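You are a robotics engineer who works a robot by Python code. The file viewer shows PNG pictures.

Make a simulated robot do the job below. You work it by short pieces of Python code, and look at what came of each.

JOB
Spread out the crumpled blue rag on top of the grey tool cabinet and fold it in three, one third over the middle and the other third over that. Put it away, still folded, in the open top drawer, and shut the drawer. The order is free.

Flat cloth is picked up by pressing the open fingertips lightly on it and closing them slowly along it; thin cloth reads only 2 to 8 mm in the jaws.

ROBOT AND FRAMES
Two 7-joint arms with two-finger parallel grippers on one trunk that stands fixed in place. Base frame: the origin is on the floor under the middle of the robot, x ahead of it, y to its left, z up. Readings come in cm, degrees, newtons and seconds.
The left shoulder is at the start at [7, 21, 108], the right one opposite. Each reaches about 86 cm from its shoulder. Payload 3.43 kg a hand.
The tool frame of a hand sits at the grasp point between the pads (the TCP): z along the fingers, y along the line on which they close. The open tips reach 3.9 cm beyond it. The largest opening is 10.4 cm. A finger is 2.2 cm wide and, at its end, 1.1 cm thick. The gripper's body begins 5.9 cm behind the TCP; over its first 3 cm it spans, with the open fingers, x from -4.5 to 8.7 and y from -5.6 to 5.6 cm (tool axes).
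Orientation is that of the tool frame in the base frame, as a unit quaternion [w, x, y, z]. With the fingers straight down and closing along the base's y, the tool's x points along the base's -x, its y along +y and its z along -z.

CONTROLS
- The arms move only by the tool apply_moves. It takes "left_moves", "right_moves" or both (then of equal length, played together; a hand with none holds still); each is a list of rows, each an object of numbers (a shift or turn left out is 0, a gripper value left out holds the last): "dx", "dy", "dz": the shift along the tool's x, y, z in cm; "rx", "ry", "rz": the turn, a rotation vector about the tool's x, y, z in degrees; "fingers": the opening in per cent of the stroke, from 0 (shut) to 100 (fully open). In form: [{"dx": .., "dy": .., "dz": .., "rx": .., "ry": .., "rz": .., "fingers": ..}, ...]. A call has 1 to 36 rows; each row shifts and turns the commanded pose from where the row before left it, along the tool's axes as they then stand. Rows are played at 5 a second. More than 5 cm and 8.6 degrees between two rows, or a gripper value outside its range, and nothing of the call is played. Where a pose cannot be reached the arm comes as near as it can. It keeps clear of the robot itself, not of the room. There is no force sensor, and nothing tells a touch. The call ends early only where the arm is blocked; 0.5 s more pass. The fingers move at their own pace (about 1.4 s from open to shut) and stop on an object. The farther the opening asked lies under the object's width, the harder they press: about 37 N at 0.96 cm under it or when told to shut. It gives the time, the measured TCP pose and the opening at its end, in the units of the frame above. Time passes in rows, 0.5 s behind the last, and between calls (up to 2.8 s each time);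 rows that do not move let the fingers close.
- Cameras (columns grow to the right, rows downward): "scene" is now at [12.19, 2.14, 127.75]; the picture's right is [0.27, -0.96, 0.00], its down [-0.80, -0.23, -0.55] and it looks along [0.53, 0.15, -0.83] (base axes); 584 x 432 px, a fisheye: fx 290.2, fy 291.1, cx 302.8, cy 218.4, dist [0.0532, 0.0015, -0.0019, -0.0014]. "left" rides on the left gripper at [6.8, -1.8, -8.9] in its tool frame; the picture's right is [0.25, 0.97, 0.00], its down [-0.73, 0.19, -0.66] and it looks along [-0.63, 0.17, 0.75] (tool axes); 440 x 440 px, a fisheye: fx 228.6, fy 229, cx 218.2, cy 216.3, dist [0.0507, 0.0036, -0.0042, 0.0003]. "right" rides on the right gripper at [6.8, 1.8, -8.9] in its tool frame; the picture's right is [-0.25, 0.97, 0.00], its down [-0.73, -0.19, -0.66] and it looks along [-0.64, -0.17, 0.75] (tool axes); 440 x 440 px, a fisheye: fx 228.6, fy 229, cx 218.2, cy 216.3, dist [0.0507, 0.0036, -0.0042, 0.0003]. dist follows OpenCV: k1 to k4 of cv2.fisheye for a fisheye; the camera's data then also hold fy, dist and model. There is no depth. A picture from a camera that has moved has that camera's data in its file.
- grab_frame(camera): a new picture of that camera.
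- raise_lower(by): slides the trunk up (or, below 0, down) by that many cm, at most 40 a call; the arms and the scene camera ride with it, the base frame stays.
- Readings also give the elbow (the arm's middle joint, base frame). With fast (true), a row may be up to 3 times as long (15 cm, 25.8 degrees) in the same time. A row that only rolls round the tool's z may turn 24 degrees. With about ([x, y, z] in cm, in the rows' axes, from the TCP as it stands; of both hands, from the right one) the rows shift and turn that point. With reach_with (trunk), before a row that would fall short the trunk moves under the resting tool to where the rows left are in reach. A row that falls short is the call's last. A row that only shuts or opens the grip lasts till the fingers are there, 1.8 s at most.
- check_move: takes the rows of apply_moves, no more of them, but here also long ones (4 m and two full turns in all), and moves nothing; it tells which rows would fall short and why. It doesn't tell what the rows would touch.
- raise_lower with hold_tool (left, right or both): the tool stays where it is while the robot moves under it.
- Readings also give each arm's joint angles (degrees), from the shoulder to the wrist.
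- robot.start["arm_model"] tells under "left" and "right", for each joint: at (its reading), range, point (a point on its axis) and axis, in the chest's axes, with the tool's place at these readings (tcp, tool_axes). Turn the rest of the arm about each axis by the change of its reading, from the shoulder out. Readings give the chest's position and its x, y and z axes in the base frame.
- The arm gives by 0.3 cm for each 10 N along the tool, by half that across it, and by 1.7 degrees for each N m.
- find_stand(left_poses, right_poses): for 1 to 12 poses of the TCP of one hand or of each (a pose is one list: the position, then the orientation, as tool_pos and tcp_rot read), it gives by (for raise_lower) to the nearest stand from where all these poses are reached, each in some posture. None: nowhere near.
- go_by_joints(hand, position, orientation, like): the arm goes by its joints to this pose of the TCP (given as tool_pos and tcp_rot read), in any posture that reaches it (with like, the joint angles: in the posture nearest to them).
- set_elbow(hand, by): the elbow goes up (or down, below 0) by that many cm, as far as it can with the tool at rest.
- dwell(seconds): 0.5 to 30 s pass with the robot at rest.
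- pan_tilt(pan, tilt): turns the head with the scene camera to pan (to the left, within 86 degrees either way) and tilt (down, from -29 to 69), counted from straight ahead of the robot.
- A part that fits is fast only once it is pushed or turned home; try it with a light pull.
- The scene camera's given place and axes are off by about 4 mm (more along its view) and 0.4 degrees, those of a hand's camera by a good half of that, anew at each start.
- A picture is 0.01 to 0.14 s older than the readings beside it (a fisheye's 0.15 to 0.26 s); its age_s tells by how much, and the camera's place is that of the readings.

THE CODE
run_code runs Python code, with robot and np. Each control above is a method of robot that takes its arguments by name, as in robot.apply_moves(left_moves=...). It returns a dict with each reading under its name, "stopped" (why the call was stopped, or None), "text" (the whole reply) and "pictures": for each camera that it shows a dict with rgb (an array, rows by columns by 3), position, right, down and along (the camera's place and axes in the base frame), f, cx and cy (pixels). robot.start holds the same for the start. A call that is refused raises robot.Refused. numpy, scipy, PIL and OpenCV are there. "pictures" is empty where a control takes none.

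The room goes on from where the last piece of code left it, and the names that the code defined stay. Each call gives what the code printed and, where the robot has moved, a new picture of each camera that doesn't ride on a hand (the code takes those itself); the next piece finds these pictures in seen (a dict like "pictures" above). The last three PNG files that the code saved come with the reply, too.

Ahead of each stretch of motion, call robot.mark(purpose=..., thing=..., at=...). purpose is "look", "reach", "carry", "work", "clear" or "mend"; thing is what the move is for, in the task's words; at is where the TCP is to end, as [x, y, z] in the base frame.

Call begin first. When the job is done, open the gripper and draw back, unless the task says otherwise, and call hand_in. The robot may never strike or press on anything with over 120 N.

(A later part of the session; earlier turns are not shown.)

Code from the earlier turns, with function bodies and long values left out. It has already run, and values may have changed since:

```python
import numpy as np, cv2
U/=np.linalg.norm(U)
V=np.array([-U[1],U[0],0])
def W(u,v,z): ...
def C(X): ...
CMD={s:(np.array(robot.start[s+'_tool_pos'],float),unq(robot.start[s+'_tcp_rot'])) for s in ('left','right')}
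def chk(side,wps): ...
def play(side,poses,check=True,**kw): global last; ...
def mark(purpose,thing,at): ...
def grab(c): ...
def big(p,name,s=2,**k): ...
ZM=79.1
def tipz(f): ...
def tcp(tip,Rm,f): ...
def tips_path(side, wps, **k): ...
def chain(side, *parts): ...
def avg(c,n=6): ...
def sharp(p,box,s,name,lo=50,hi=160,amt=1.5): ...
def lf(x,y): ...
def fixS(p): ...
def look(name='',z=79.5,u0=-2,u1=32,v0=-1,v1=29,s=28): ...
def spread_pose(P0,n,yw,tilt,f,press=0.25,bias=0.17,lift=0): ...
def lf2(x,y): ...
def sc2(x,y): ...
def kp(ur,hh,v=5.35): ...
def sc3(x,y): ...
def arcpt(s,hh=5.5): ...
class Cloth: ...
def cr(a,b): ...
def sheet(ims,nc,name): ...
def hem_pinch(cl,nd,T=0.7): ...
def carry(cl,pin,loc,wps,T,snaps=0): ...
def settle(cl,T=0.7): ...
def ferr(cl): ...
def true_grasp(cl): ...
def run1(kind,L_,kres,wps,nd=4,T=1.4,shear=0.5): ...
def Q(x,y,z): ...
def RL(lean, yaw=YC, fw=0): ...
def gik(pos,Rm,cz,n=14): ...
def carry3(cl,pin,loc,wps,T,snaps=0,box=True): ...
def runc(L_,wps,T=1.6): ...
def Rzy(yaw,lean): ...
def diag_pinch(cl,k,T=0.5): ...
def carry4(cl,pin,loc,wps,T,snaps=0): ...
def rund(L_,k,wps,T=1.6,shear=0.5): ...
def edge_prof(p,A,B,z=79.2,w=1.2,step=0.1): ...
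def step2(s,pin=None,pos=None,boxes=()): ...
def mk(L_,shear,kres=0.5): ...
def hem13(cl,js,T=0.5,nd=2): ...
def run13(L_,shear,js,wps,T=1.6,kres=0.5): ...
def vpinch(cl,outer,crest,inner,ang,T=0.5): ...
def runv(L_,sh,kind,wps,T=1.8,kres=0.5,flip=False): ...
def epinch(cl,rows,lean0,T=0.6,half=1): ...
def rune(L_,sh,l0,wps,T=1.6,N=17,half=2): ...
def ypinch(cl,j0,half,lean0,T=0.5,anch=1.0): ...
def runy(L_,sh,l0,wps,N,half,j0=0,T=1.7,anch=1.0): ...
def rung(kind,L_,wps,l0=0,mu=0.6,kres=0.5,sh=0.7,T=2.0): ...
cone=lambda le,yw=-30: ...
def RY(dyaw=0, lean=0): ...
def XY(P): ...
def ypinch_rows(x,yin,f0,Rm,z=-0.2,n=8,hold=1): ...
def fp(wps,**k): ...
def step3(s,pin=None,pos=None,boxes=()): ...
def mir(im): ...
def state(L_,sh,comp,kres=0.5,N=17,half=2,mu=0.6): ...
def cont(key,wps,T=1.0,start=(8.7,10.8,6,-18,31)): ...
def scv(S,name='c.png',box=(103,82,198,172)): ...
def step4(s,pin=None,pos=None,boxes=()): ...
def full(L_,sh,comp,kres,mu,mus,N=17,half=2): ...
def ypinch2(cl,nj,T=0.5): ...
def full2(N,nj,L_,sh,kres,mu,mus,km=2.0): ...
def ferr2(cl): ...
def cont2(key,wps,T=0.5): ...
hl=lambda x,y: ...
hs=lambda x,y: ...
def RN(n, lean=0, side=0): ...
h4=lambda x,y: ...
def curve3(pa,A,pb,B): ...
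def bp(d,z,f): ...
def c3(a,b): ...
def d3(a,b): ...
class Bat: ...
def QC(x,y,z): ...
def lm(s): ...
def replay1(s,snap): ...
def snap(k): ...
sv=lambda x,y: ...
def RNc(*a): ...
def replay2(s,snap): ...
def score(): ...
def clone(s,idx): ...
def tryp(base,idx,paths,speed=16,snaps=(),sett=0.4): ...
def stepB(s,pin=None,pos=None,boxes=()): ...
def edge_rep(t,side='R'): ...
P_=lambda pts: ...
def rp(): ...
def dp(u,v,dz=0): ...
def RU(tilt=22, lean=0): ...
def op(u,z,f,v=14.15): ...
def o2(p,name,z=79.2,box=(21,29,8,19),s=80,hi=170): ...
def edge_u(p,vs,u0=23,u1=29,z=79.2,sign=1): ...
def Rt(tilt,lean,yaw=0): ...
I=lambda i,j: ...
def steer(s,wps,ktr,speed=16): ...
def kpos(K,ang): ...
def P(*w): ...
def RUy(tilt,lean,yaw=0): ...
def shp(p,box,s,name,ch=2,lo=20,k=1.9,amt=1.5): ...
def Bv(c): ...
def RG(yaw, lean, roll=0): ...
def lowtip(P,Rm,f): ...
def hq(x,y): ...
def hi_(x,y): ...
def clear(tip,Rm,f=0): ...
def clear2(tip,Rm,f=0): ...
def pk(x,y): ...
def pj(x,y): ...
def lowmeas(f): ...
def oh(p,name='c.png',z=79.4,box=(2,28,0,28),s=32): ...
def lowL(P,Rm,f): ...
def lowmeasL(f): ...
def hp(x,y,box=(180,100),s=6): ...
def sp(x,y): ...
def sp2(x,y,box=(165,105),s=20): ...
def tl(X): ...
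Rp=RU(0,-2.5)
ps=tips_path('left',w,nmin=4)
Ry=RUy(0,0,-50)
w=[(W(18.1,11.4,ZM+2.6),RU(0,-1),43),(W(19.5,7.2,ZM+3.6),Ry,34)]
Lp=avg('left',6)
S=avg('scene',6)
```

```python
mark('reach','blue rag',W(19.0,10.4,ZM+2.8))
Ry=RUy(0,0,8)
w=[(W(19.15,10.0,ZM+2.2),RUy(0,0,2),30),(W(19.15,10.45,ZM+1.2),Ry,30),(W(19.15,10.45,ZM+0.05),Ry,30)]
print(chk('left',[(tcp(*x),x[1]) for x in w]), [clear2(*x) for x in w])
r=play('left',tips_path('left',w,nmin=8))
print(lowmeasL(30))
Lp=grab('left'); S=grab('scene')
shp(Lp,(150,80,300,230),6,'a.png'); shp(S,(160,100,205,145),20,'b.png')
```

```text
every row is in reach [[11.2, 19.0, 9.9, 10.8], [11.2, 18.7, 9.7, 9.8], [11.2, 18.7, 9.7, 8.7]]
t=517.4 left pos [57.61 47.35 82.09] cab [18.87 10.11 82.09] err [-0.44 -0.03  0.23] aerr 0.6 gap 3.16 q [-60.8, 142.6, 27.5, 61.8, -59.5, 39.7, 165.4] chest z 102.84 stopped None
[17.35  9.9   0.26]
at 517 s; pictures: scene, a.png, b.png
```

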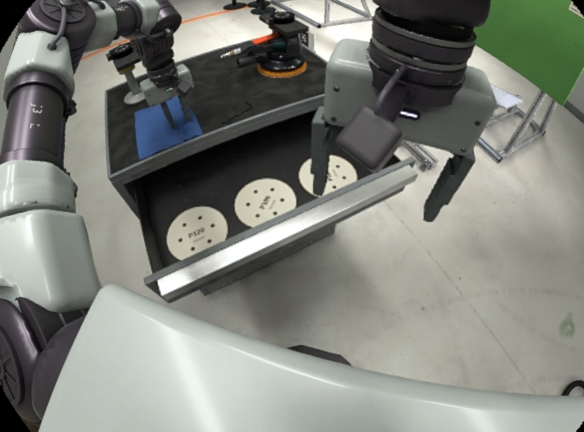

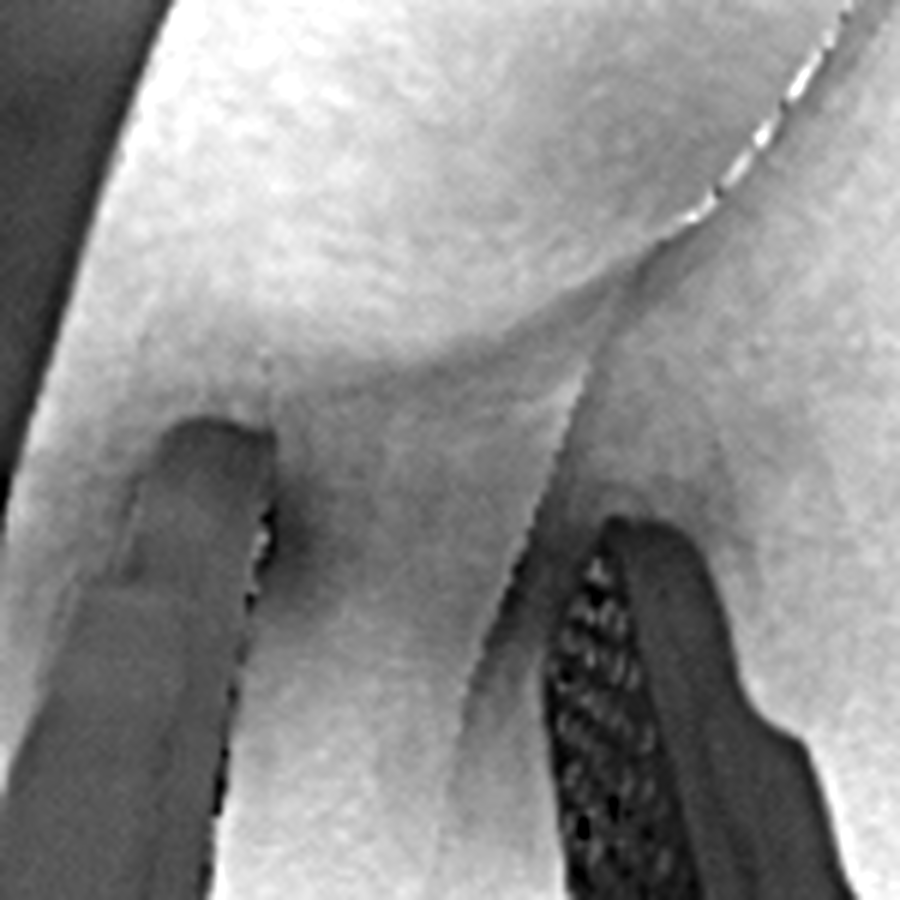

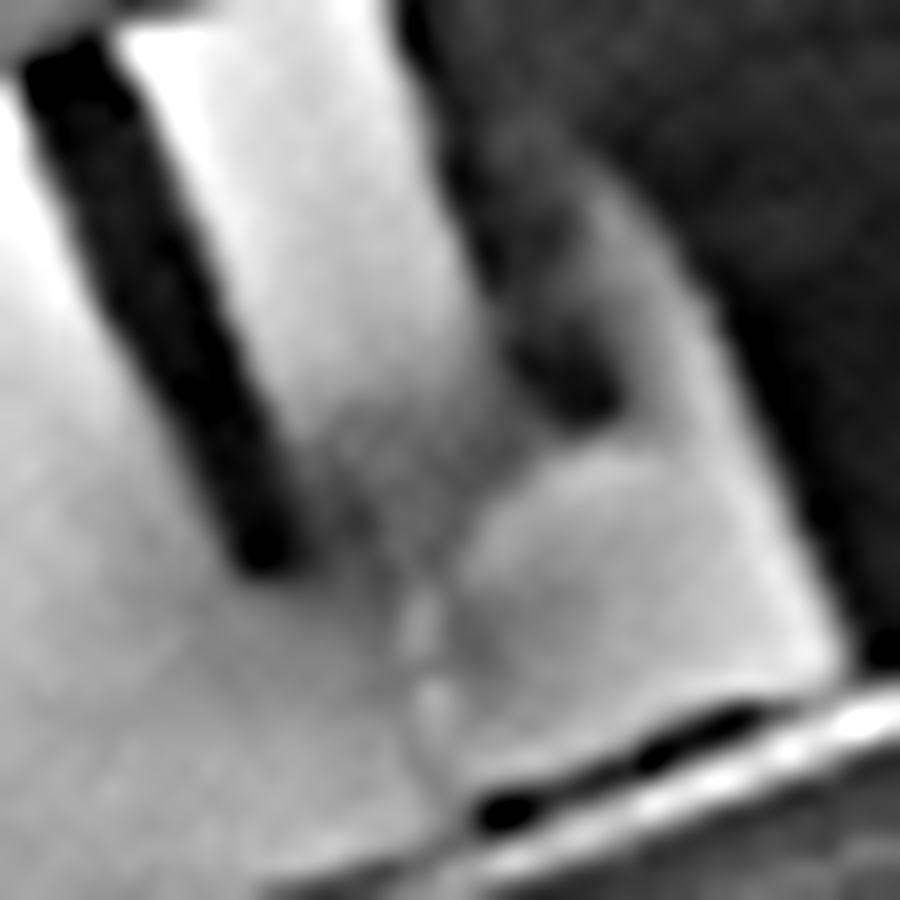

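```python
n=np.array([np.cos(np.radians(8)),np.sin(np.radians(8))])
c0=np.array([19.15,10.45])
def cf(f): return c0+n*(30-f)*0.1039/2
w=[(W(*cf(27),ZM-0.06),Ry,27),(W(*cf(19),ZM-0.06),Ry,19)]
r=play('left',tips_path('left',w,nmin=5))
print(lowmeasL(19))
Lp=grab('left'); S=grab('scene')
shp(Lp,(150,80,300,230),6,'a.png'); shp(S,(160,100,205,145),20,'b.png')
```

```text
t=528.4 left pos [58.26 46.96 81.8 ] cab [19.6  10.31 81.8 ] err [-0.24 -0.07  0.23] aerr 0.5 gap 1.67 q [-62.1, 143.7, 27.6, 60.1, -59.1, 40.8, 165.5] chest z 102.84 stopped None
[18.64 10.16  0.16]
at 528 s; pictures: scene, a.png, b.png
```

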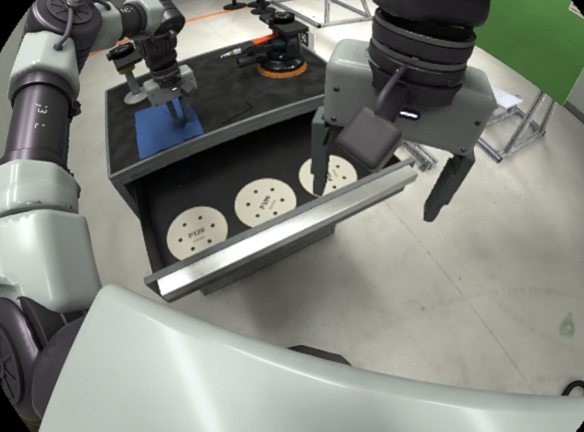

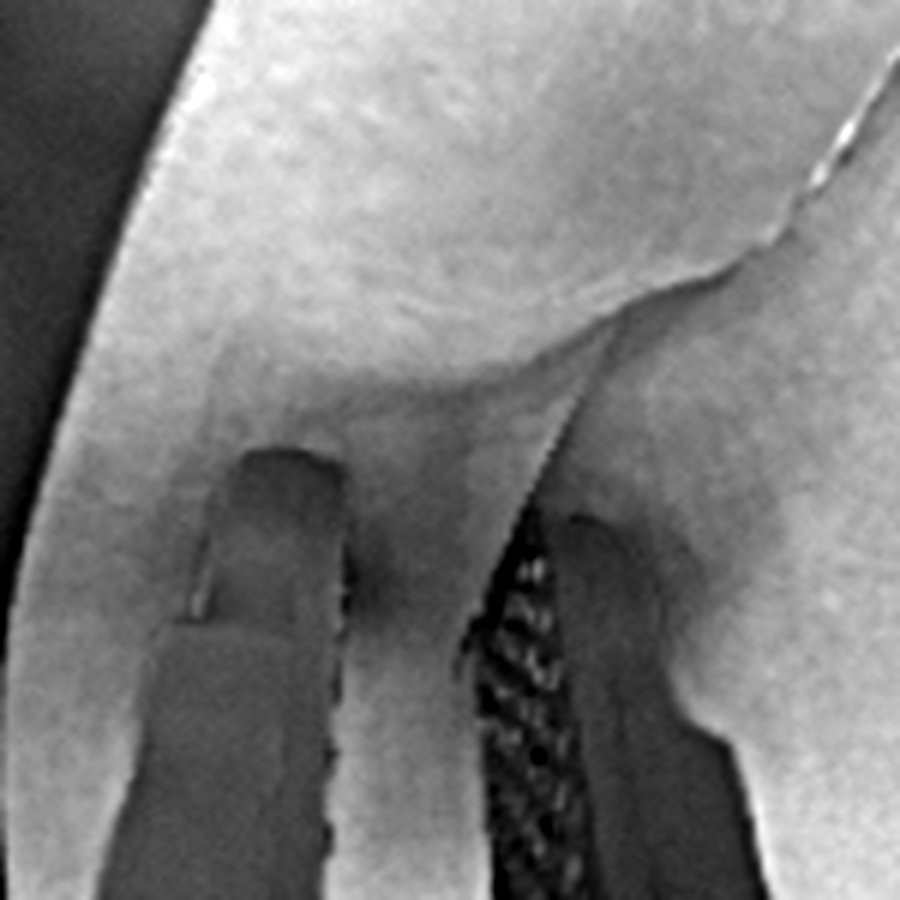

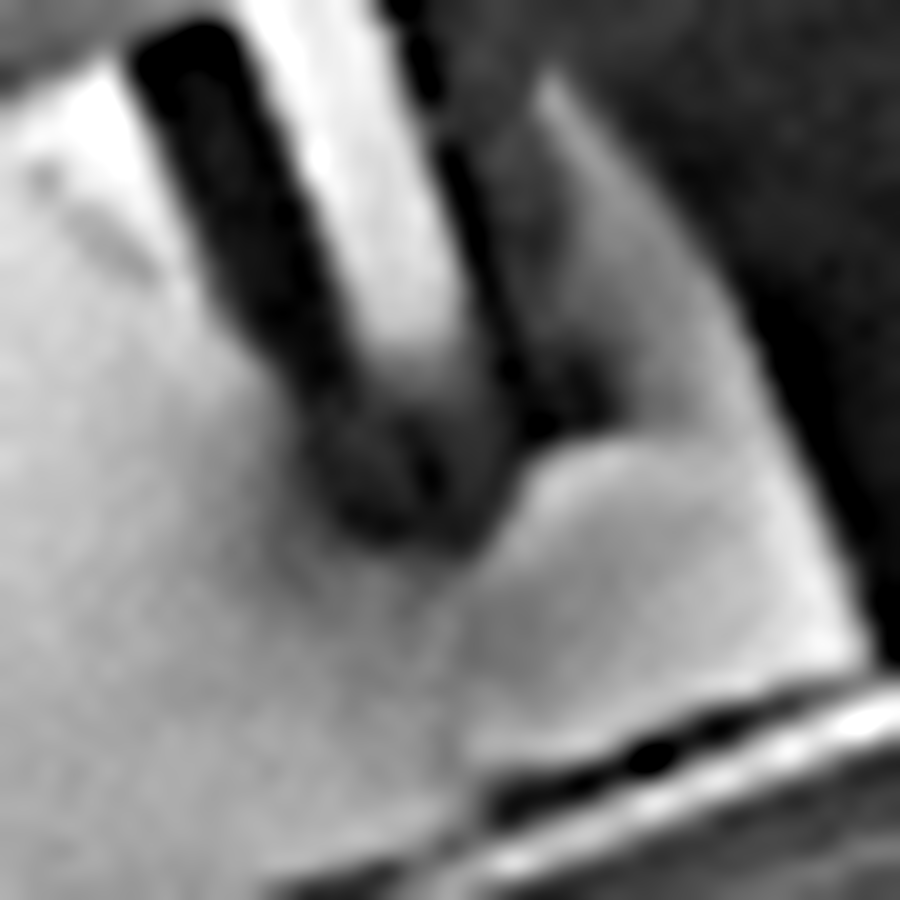

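```python
print(C(CMD['left'][0]))
x0=(W(*cf(19),ZM-0.06),Ry,19)
# commanded left pad tip now
tipL=C(x0[0]+Ry[:,1]*19*0.1039/2); print(tipL-[0,0,ZM])
w=[lowL((18.85,10.4,0.55),RUy(0,-7,7),24),lowL((19.1,10.42,1.3),RUy(0,-17,6),30)]
print(chk('left',[(tcp(*x),x[1]) for x in w]), [clear2(*x) for x in w])
r=play('left',tips_path('left',w,nmin=7))
print(lowmeasL(30))
Lp=grab('left'); S=grab('scene')
shp(Lp,(150,80,300,230),6,'a.png'); shp(S,(160,100,205,145),20,'b.png')
```

```text
[19.71588869 10.52953047 81.5682083 ]
[18.73844459 10.39215966 -0.06      ]
every row is in reach [[11.2, 18.7, 9.7, 8.5], [11.1, 18.6, 9.6, 8.4]]
t=530.4 left pos [58.38 46.89 83.64] cab [19.73 10.34 83.64] err [-0.15 -0.06  0.19] aerr 0.6 gap 3.05 q [-55.7, 129.2, 35.1, 71.3, -51.4, 33.8, 165.5] chest z 102.84 stopped None
[19.06 10.29  1.48]
at 530 s; pictures: scene, a.png, b.png
```

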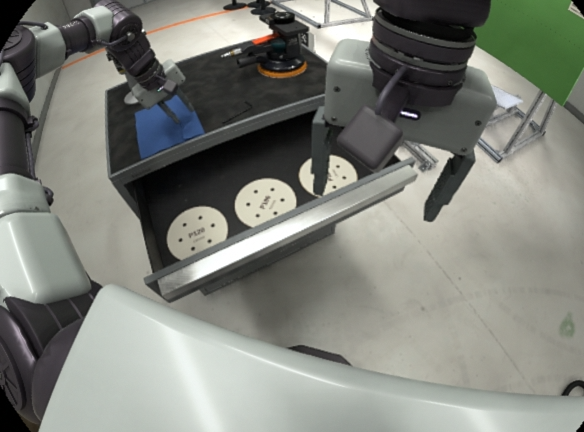

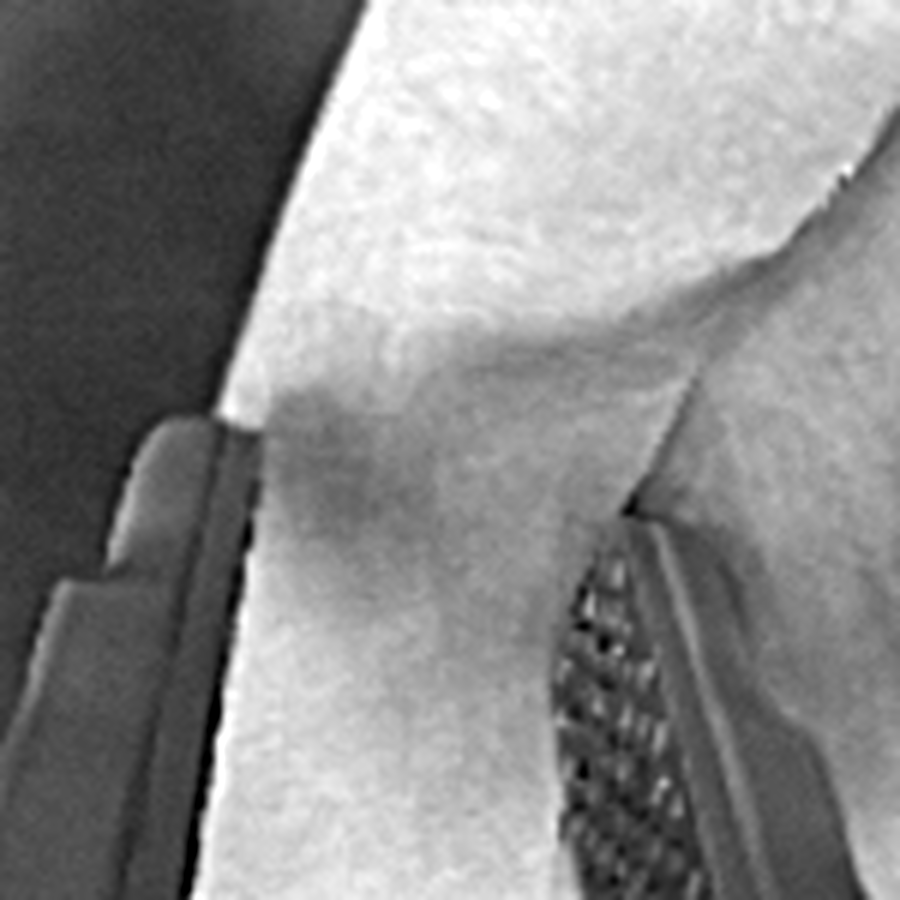

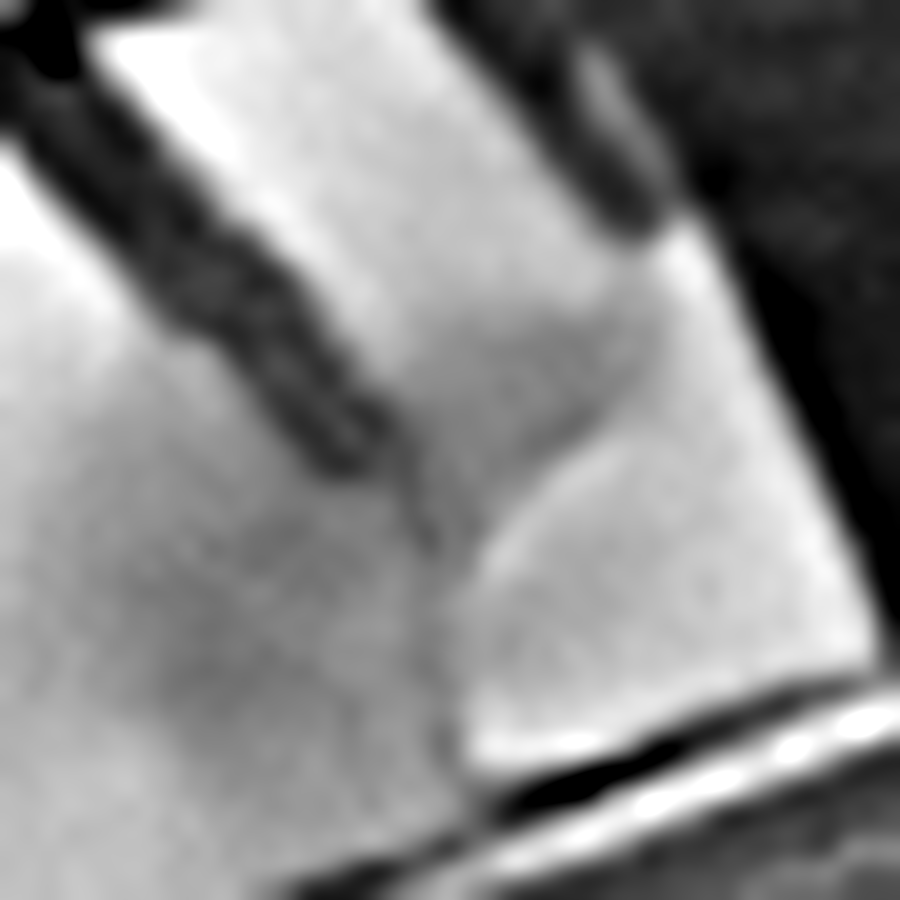

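```python
mark('mend','blue rag',W(21.1,10.6,ZM+2.5))
Ry=RUy(0,1.5,5)
n=np.array([np.cos(np.radians(5)),np.sin(np.radians(5))])
PR=np.array([21.5,10.75])   # right pad (commanded)
def cf(f): return PR-n*f*0.1039/2
w=[lowL((17.9,10.4,1.7),RUy(0,-8,5),36),(W(*cf(39),ZM+1.2),Ry,39),(W(*cf(39),ZM-0.10),Ry,39)]
print(chk('left',[(tcp(*x),x[1]) for x in w+[(W(*cf(0),ZM-0.10),Ry,0)]]))
r=play('left',tips_path('left',w,nmin=7))
print(lowmeasL(39))
Lp=grab('left')
shp(Lp,(150,80,300,230),6,'a.png')
```

```text
every row is in reach
t=532.3 left pos [58.12 47.22 82.08] cab [19.31 10.39 82.08] err [-0.31  0.04  0.21] aerr 0.6 gap 4.03 q [-62.0, 144.8, 26.3, 59.5, -59.5, 41.4, 162.2] chest z 102.85 stopped None
[17.24 10.22  0.15]
at 532 s; pictures: scene, a.png
```

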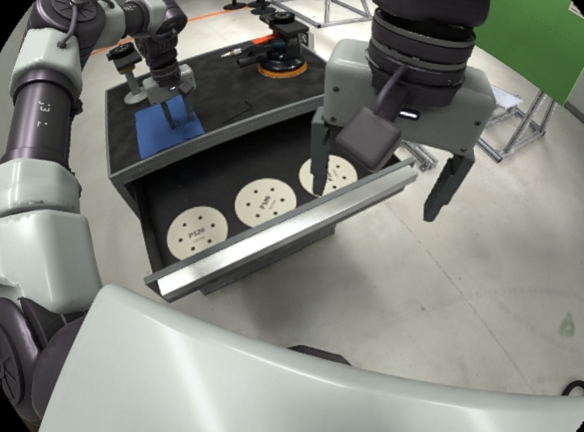

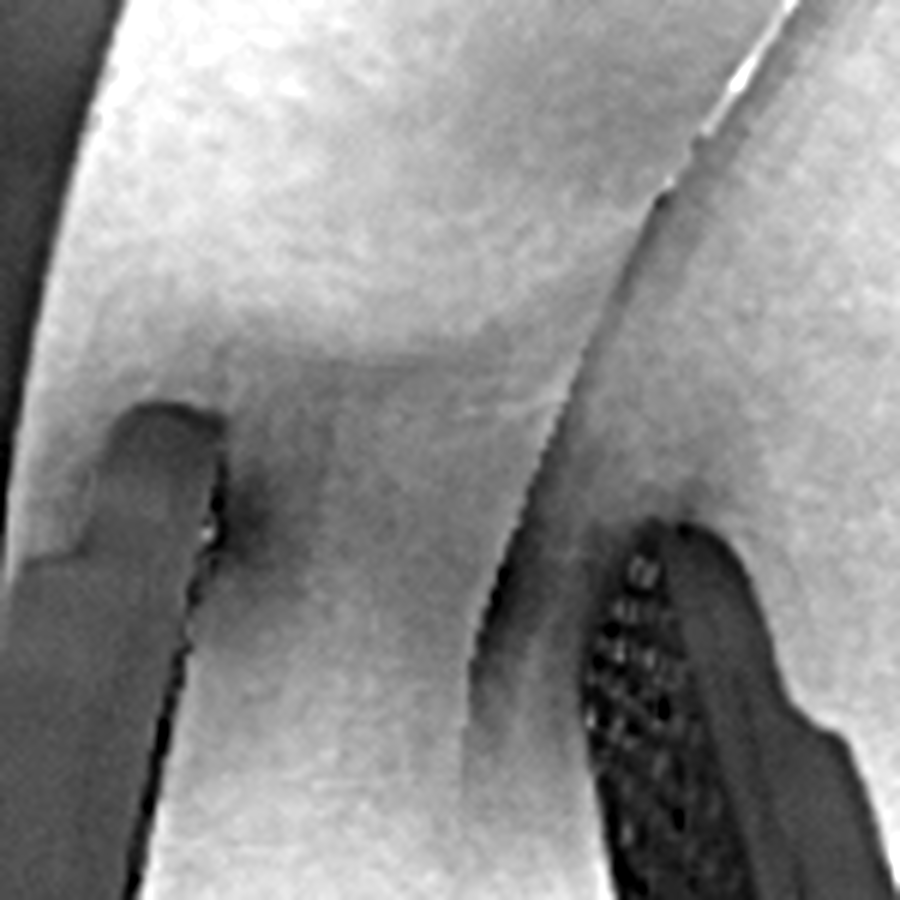

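```python
w=[(W(*cf(13),ZM-0.12),Ry,13)]
r=play('left',tips_path('left',w,nmin=9))
print(lowmeasL(13))
Lp=grab('left'); S=grab('scene')
shp(Lp,(150,80,300,230),6,'a.png'); scv(S,'b.png')
```

```text
t=535.3 left pos [59.28 46.23 81.54] cab [20.83 10.53 81.54] err [-0.16 -0.08  0.13] aerr 0.4 gap 1.27 q [-66.0, 146.3, 31.0, 54.3, -63.8, 41.0, 159.2] chest z 103.08 stopped None
[20.11 10.46  0.03]
at 535 s; pictures: scene, a.png, b.png
```

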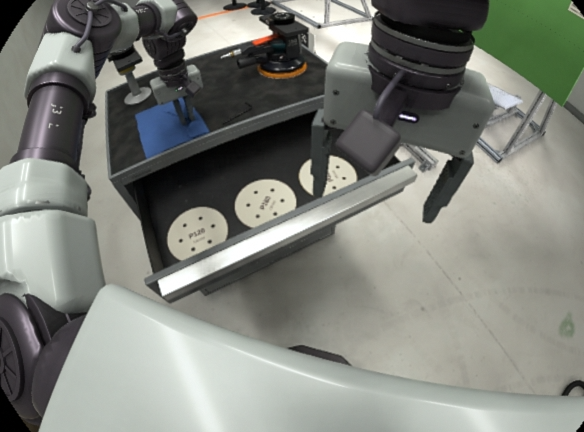

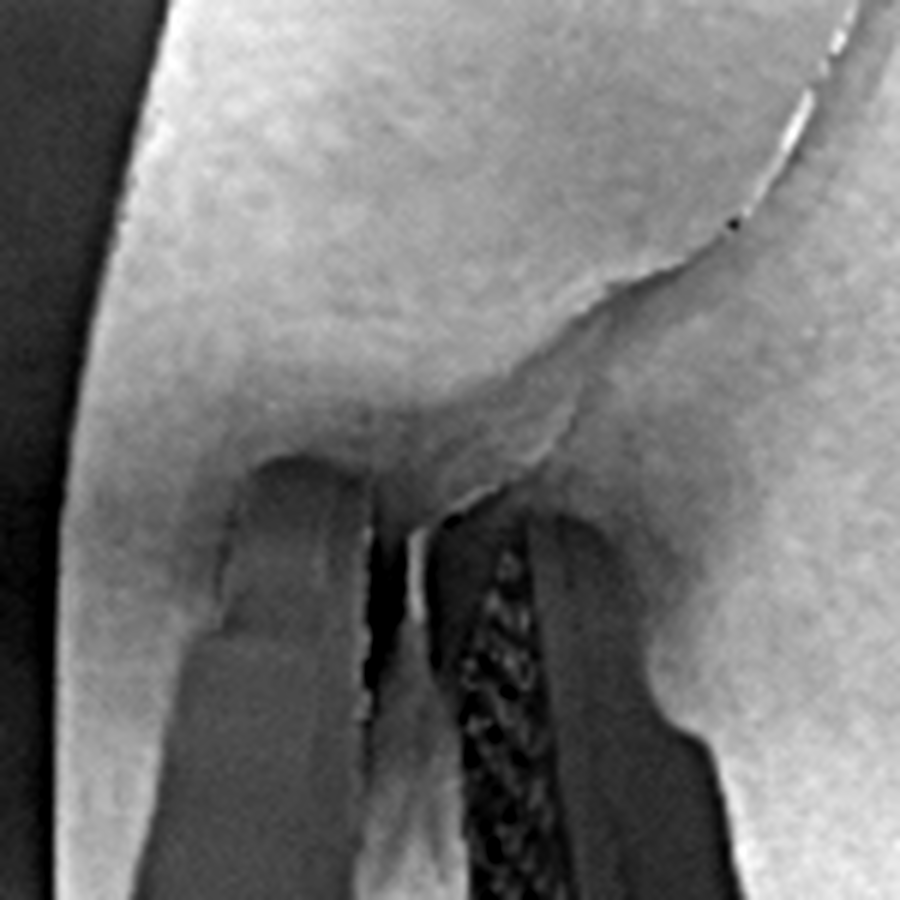

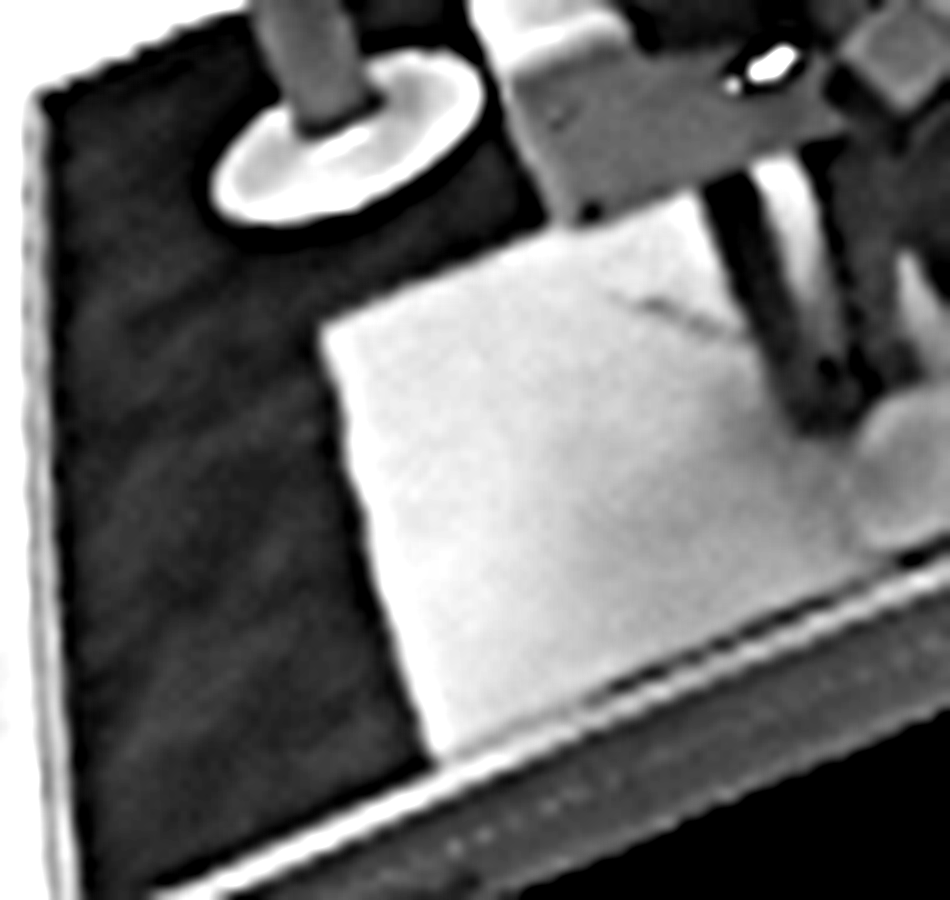

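```python
Lp=avg('left',3)
big(Lp,'a.png',2); shp(Lp,(190,135,265,210),12,'b.png',lo=10,k=3.0); oh(Lp,'c.png',z=79.3)
```

```text
[23.52  3.9  90.41]
at 535 s; pictures: a.png, b.png, c.png
```

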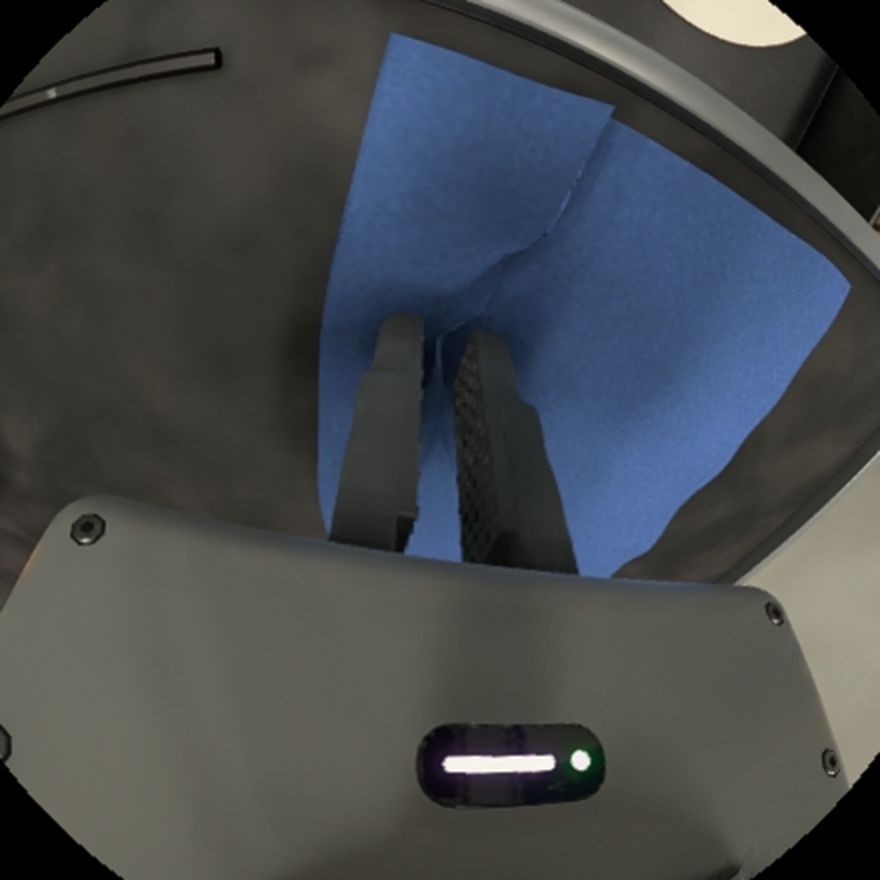

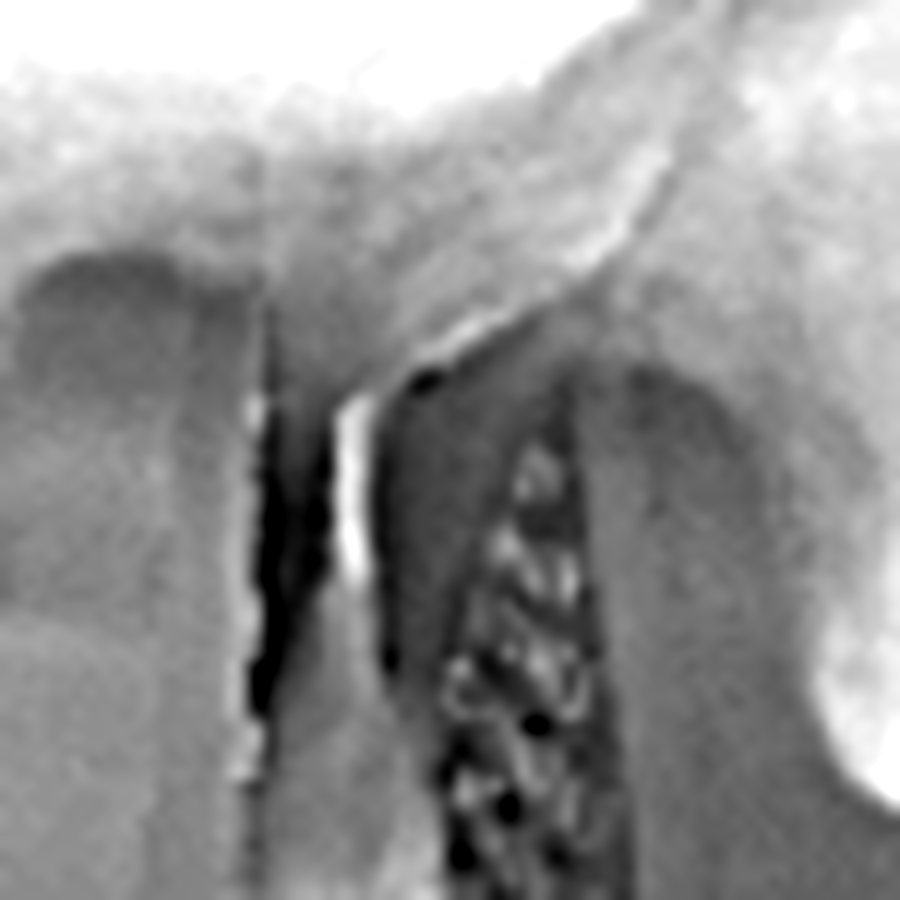

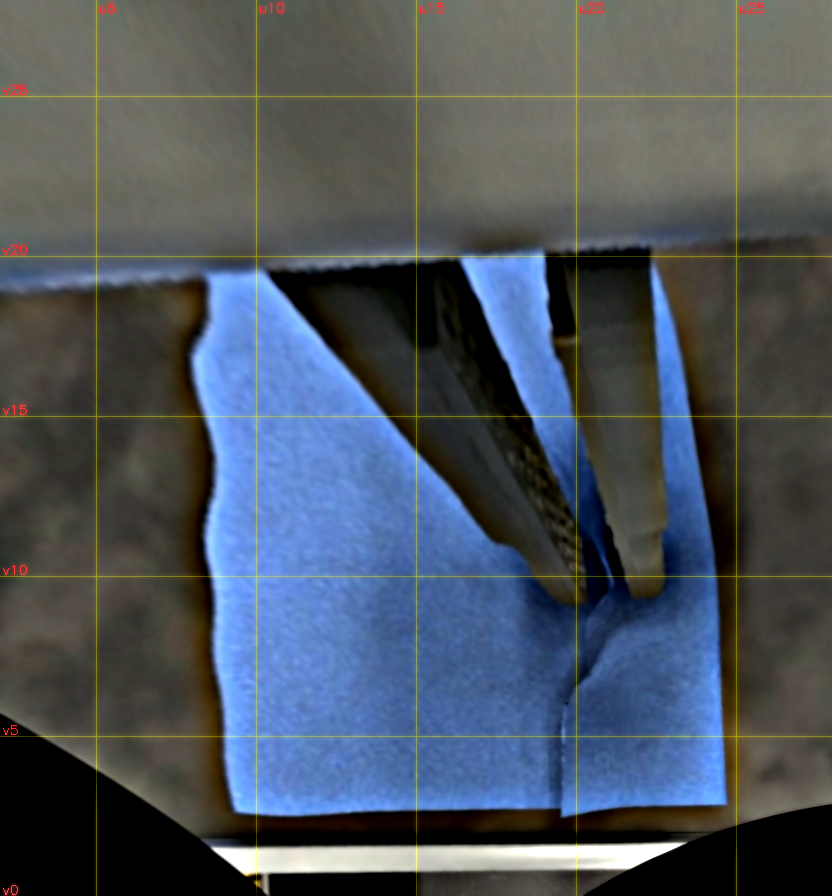

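```python
cc=(21.25,10.7)
w=[(W(21.05,10.7,ZM+0.03),Ry,10),(W(*cc,ZM+0.08),Ry,0),(W(*cc,ZM+0.08),Ry,0)]
ps=tips_path('left',w[:2],nmin=4); ps=ps+[ps[-1]]*2
r=play('left',ps)
Lp=grab('left')
shp(Lp,(150,80,300,230),6,'a.png')
```

```text
t=537.2 left pos [59.4  45.88 81.4 ] cab [21.17 10.37 81.4 ] err [-0.34 -0.14  0.01] aerr 0.8 gap 0.2 q [-66.0, 146.3, 31.6, 54.8, -63.6, 40.3, 159.7] chest z 103.07 stopped None
at 537 s; pictures: scene, a.png
```

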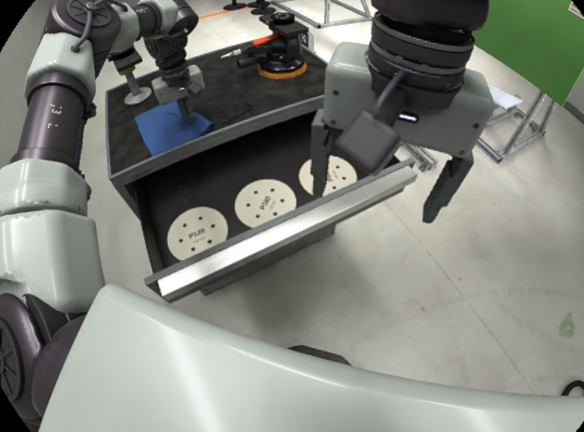

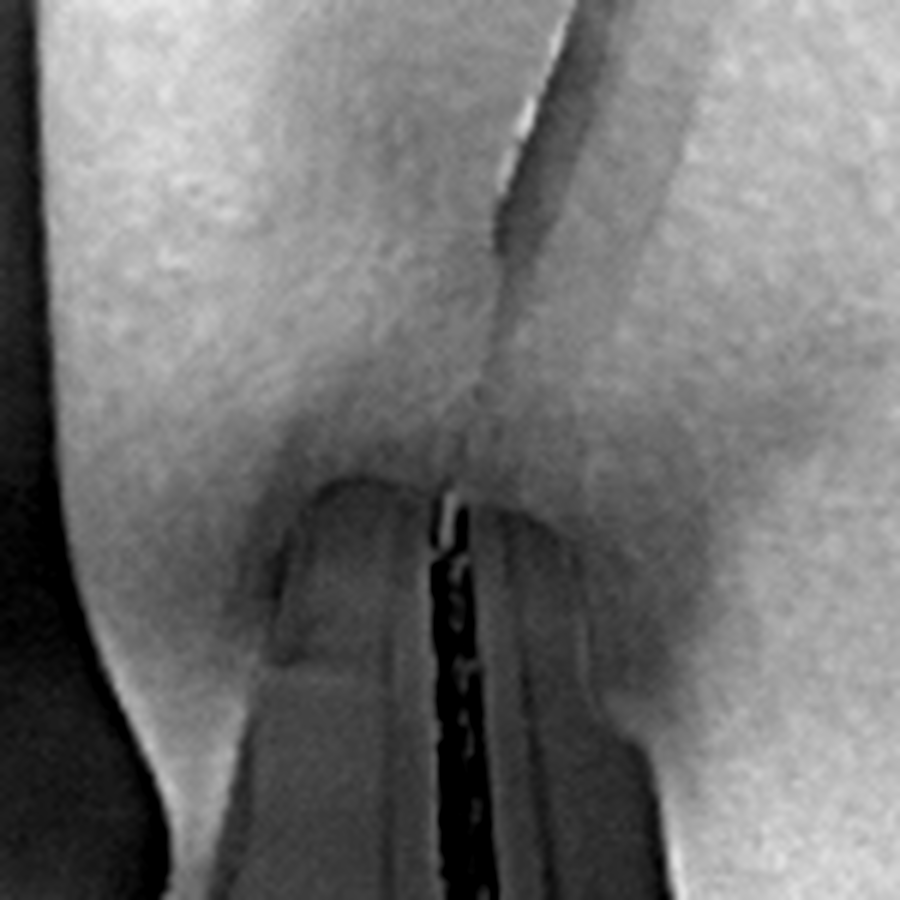

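```python
S=avg('scene',3); Lp=avg('left',2)
scv(S,'b.png',box=(113,82,218,172)); big(Lp,'a.png',2); oh(fixS(S),'c.png',z=79.3,box=(2,32,-2,28),s=30)
```

```text
[ 19.64 -53.89 122.81]
at 537 s; pictures: b.png, a.png, c.png
```

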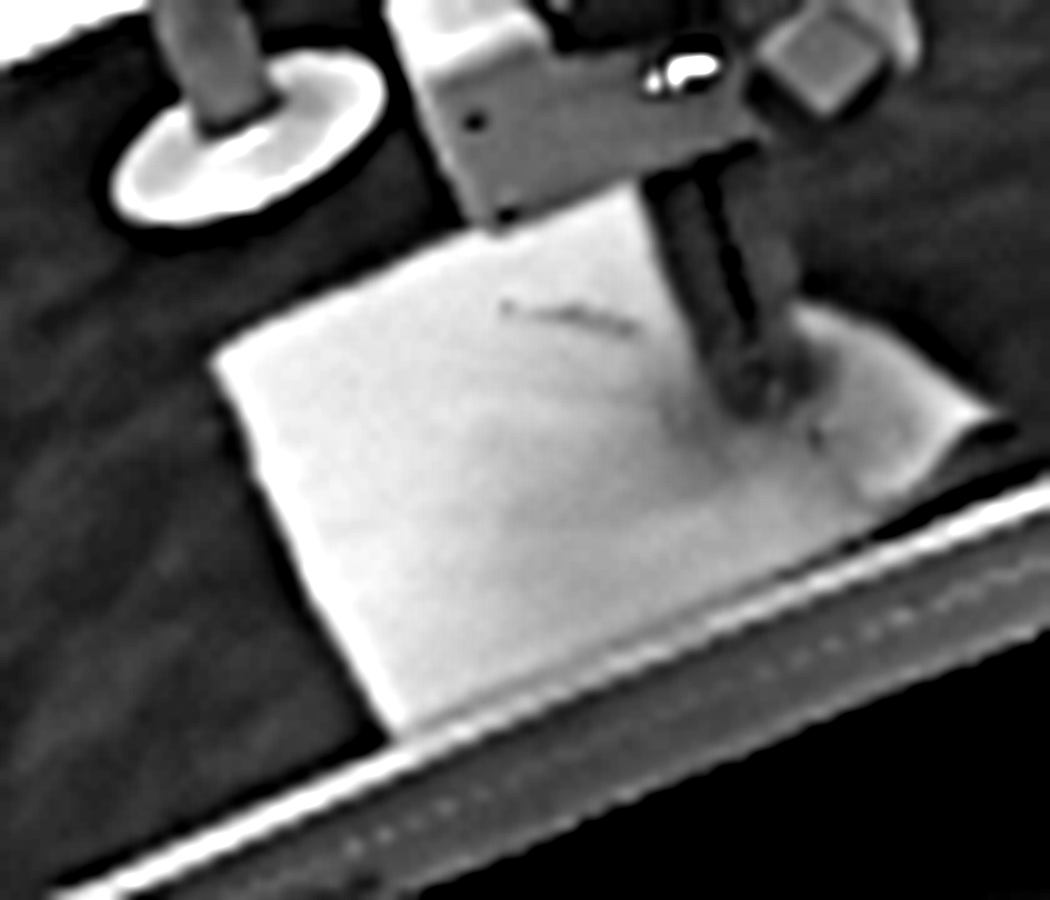

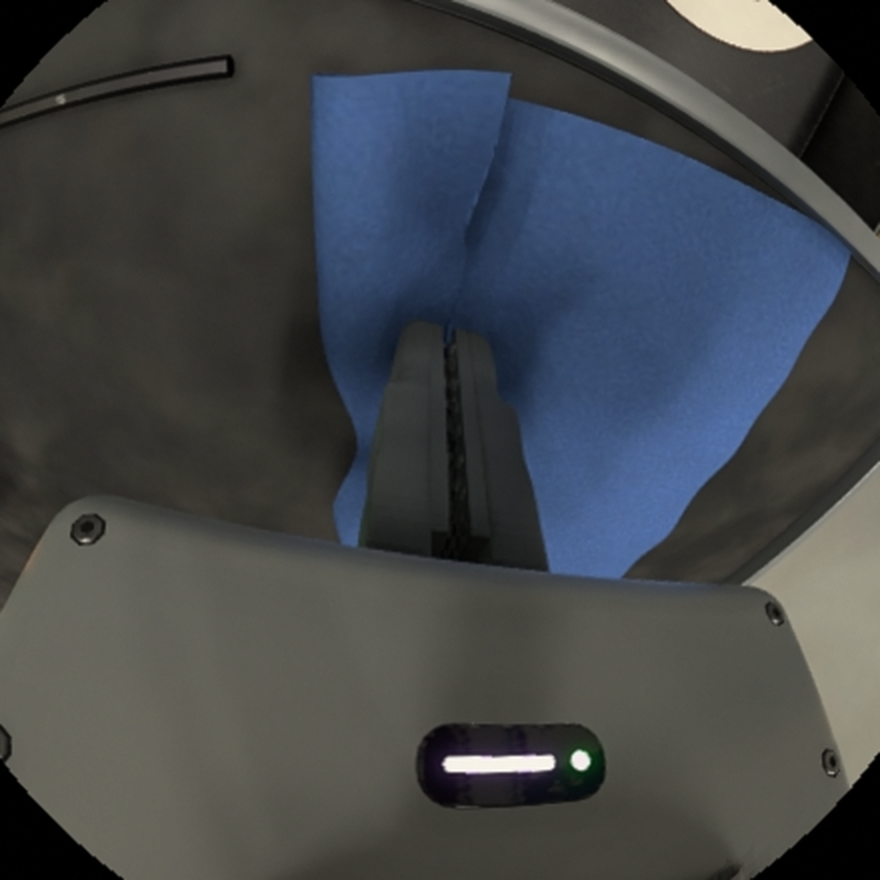

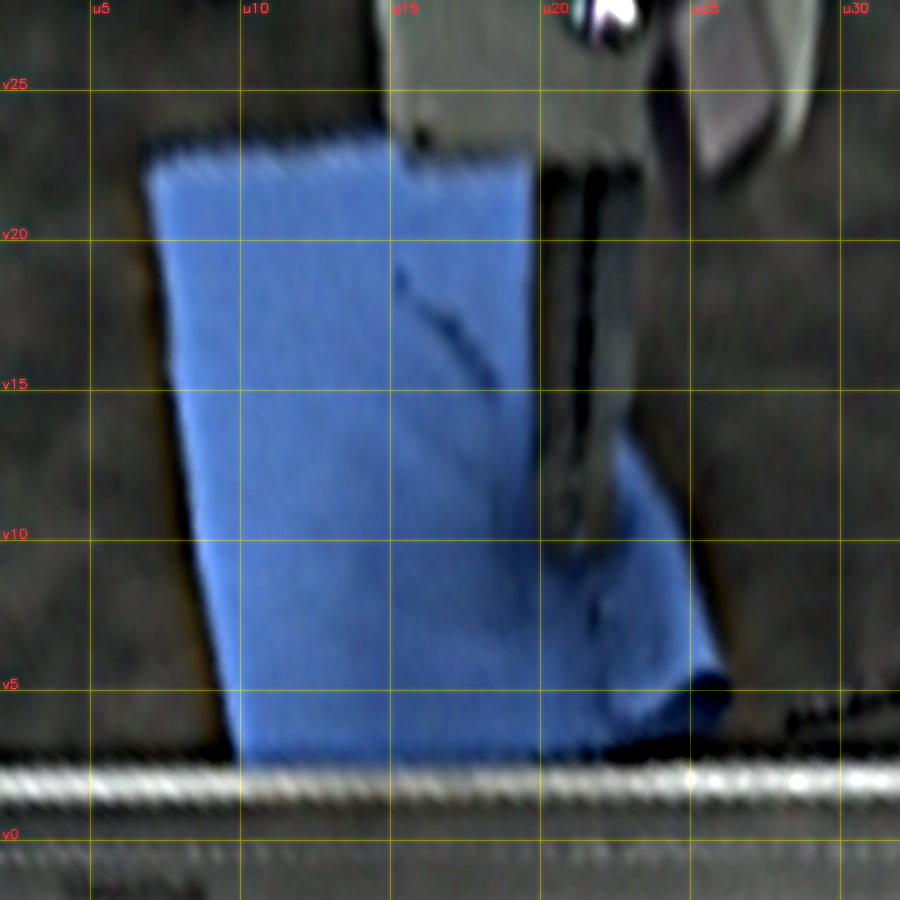

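```python
mark('work','blue rag',W(21.8,11.2,ZM+7))
w=[(W(21.5,10.9,ZM+2.0),RUy(0,-3,5),0),(W(21.9,11.3,ZM+4.6),RUy(0,-8,5),0)]
print(chk('left',[(tcp(*x),x[1]) for x in w]))
r=play('left',tips_path('left',w,nmin=7))
S=avg('scene',3); Lp=avg('left',2)
scv(S,'b.png',box=(113,82,218,172)); big(Lp,'a.png',2); oh(Lp,'c.png',z=79.3,box=(2,32,-2,28),s=30)
```

```text
every row is in reach
t=538.8 left pos [60.13 46.06 85.97] cab [21.55 11.02 85.97] err [-0.22 -0.15  0.09] aerr 0.5 gap 0.2 q [-59.8, 140.5, 35.2, 58.0, -62.5, 40.3, 158.9] chest z 103.07 stopped None
[22.65  4.17 95.06]
at 539 s; pictures: scene, b.png, a.png, c.png
```

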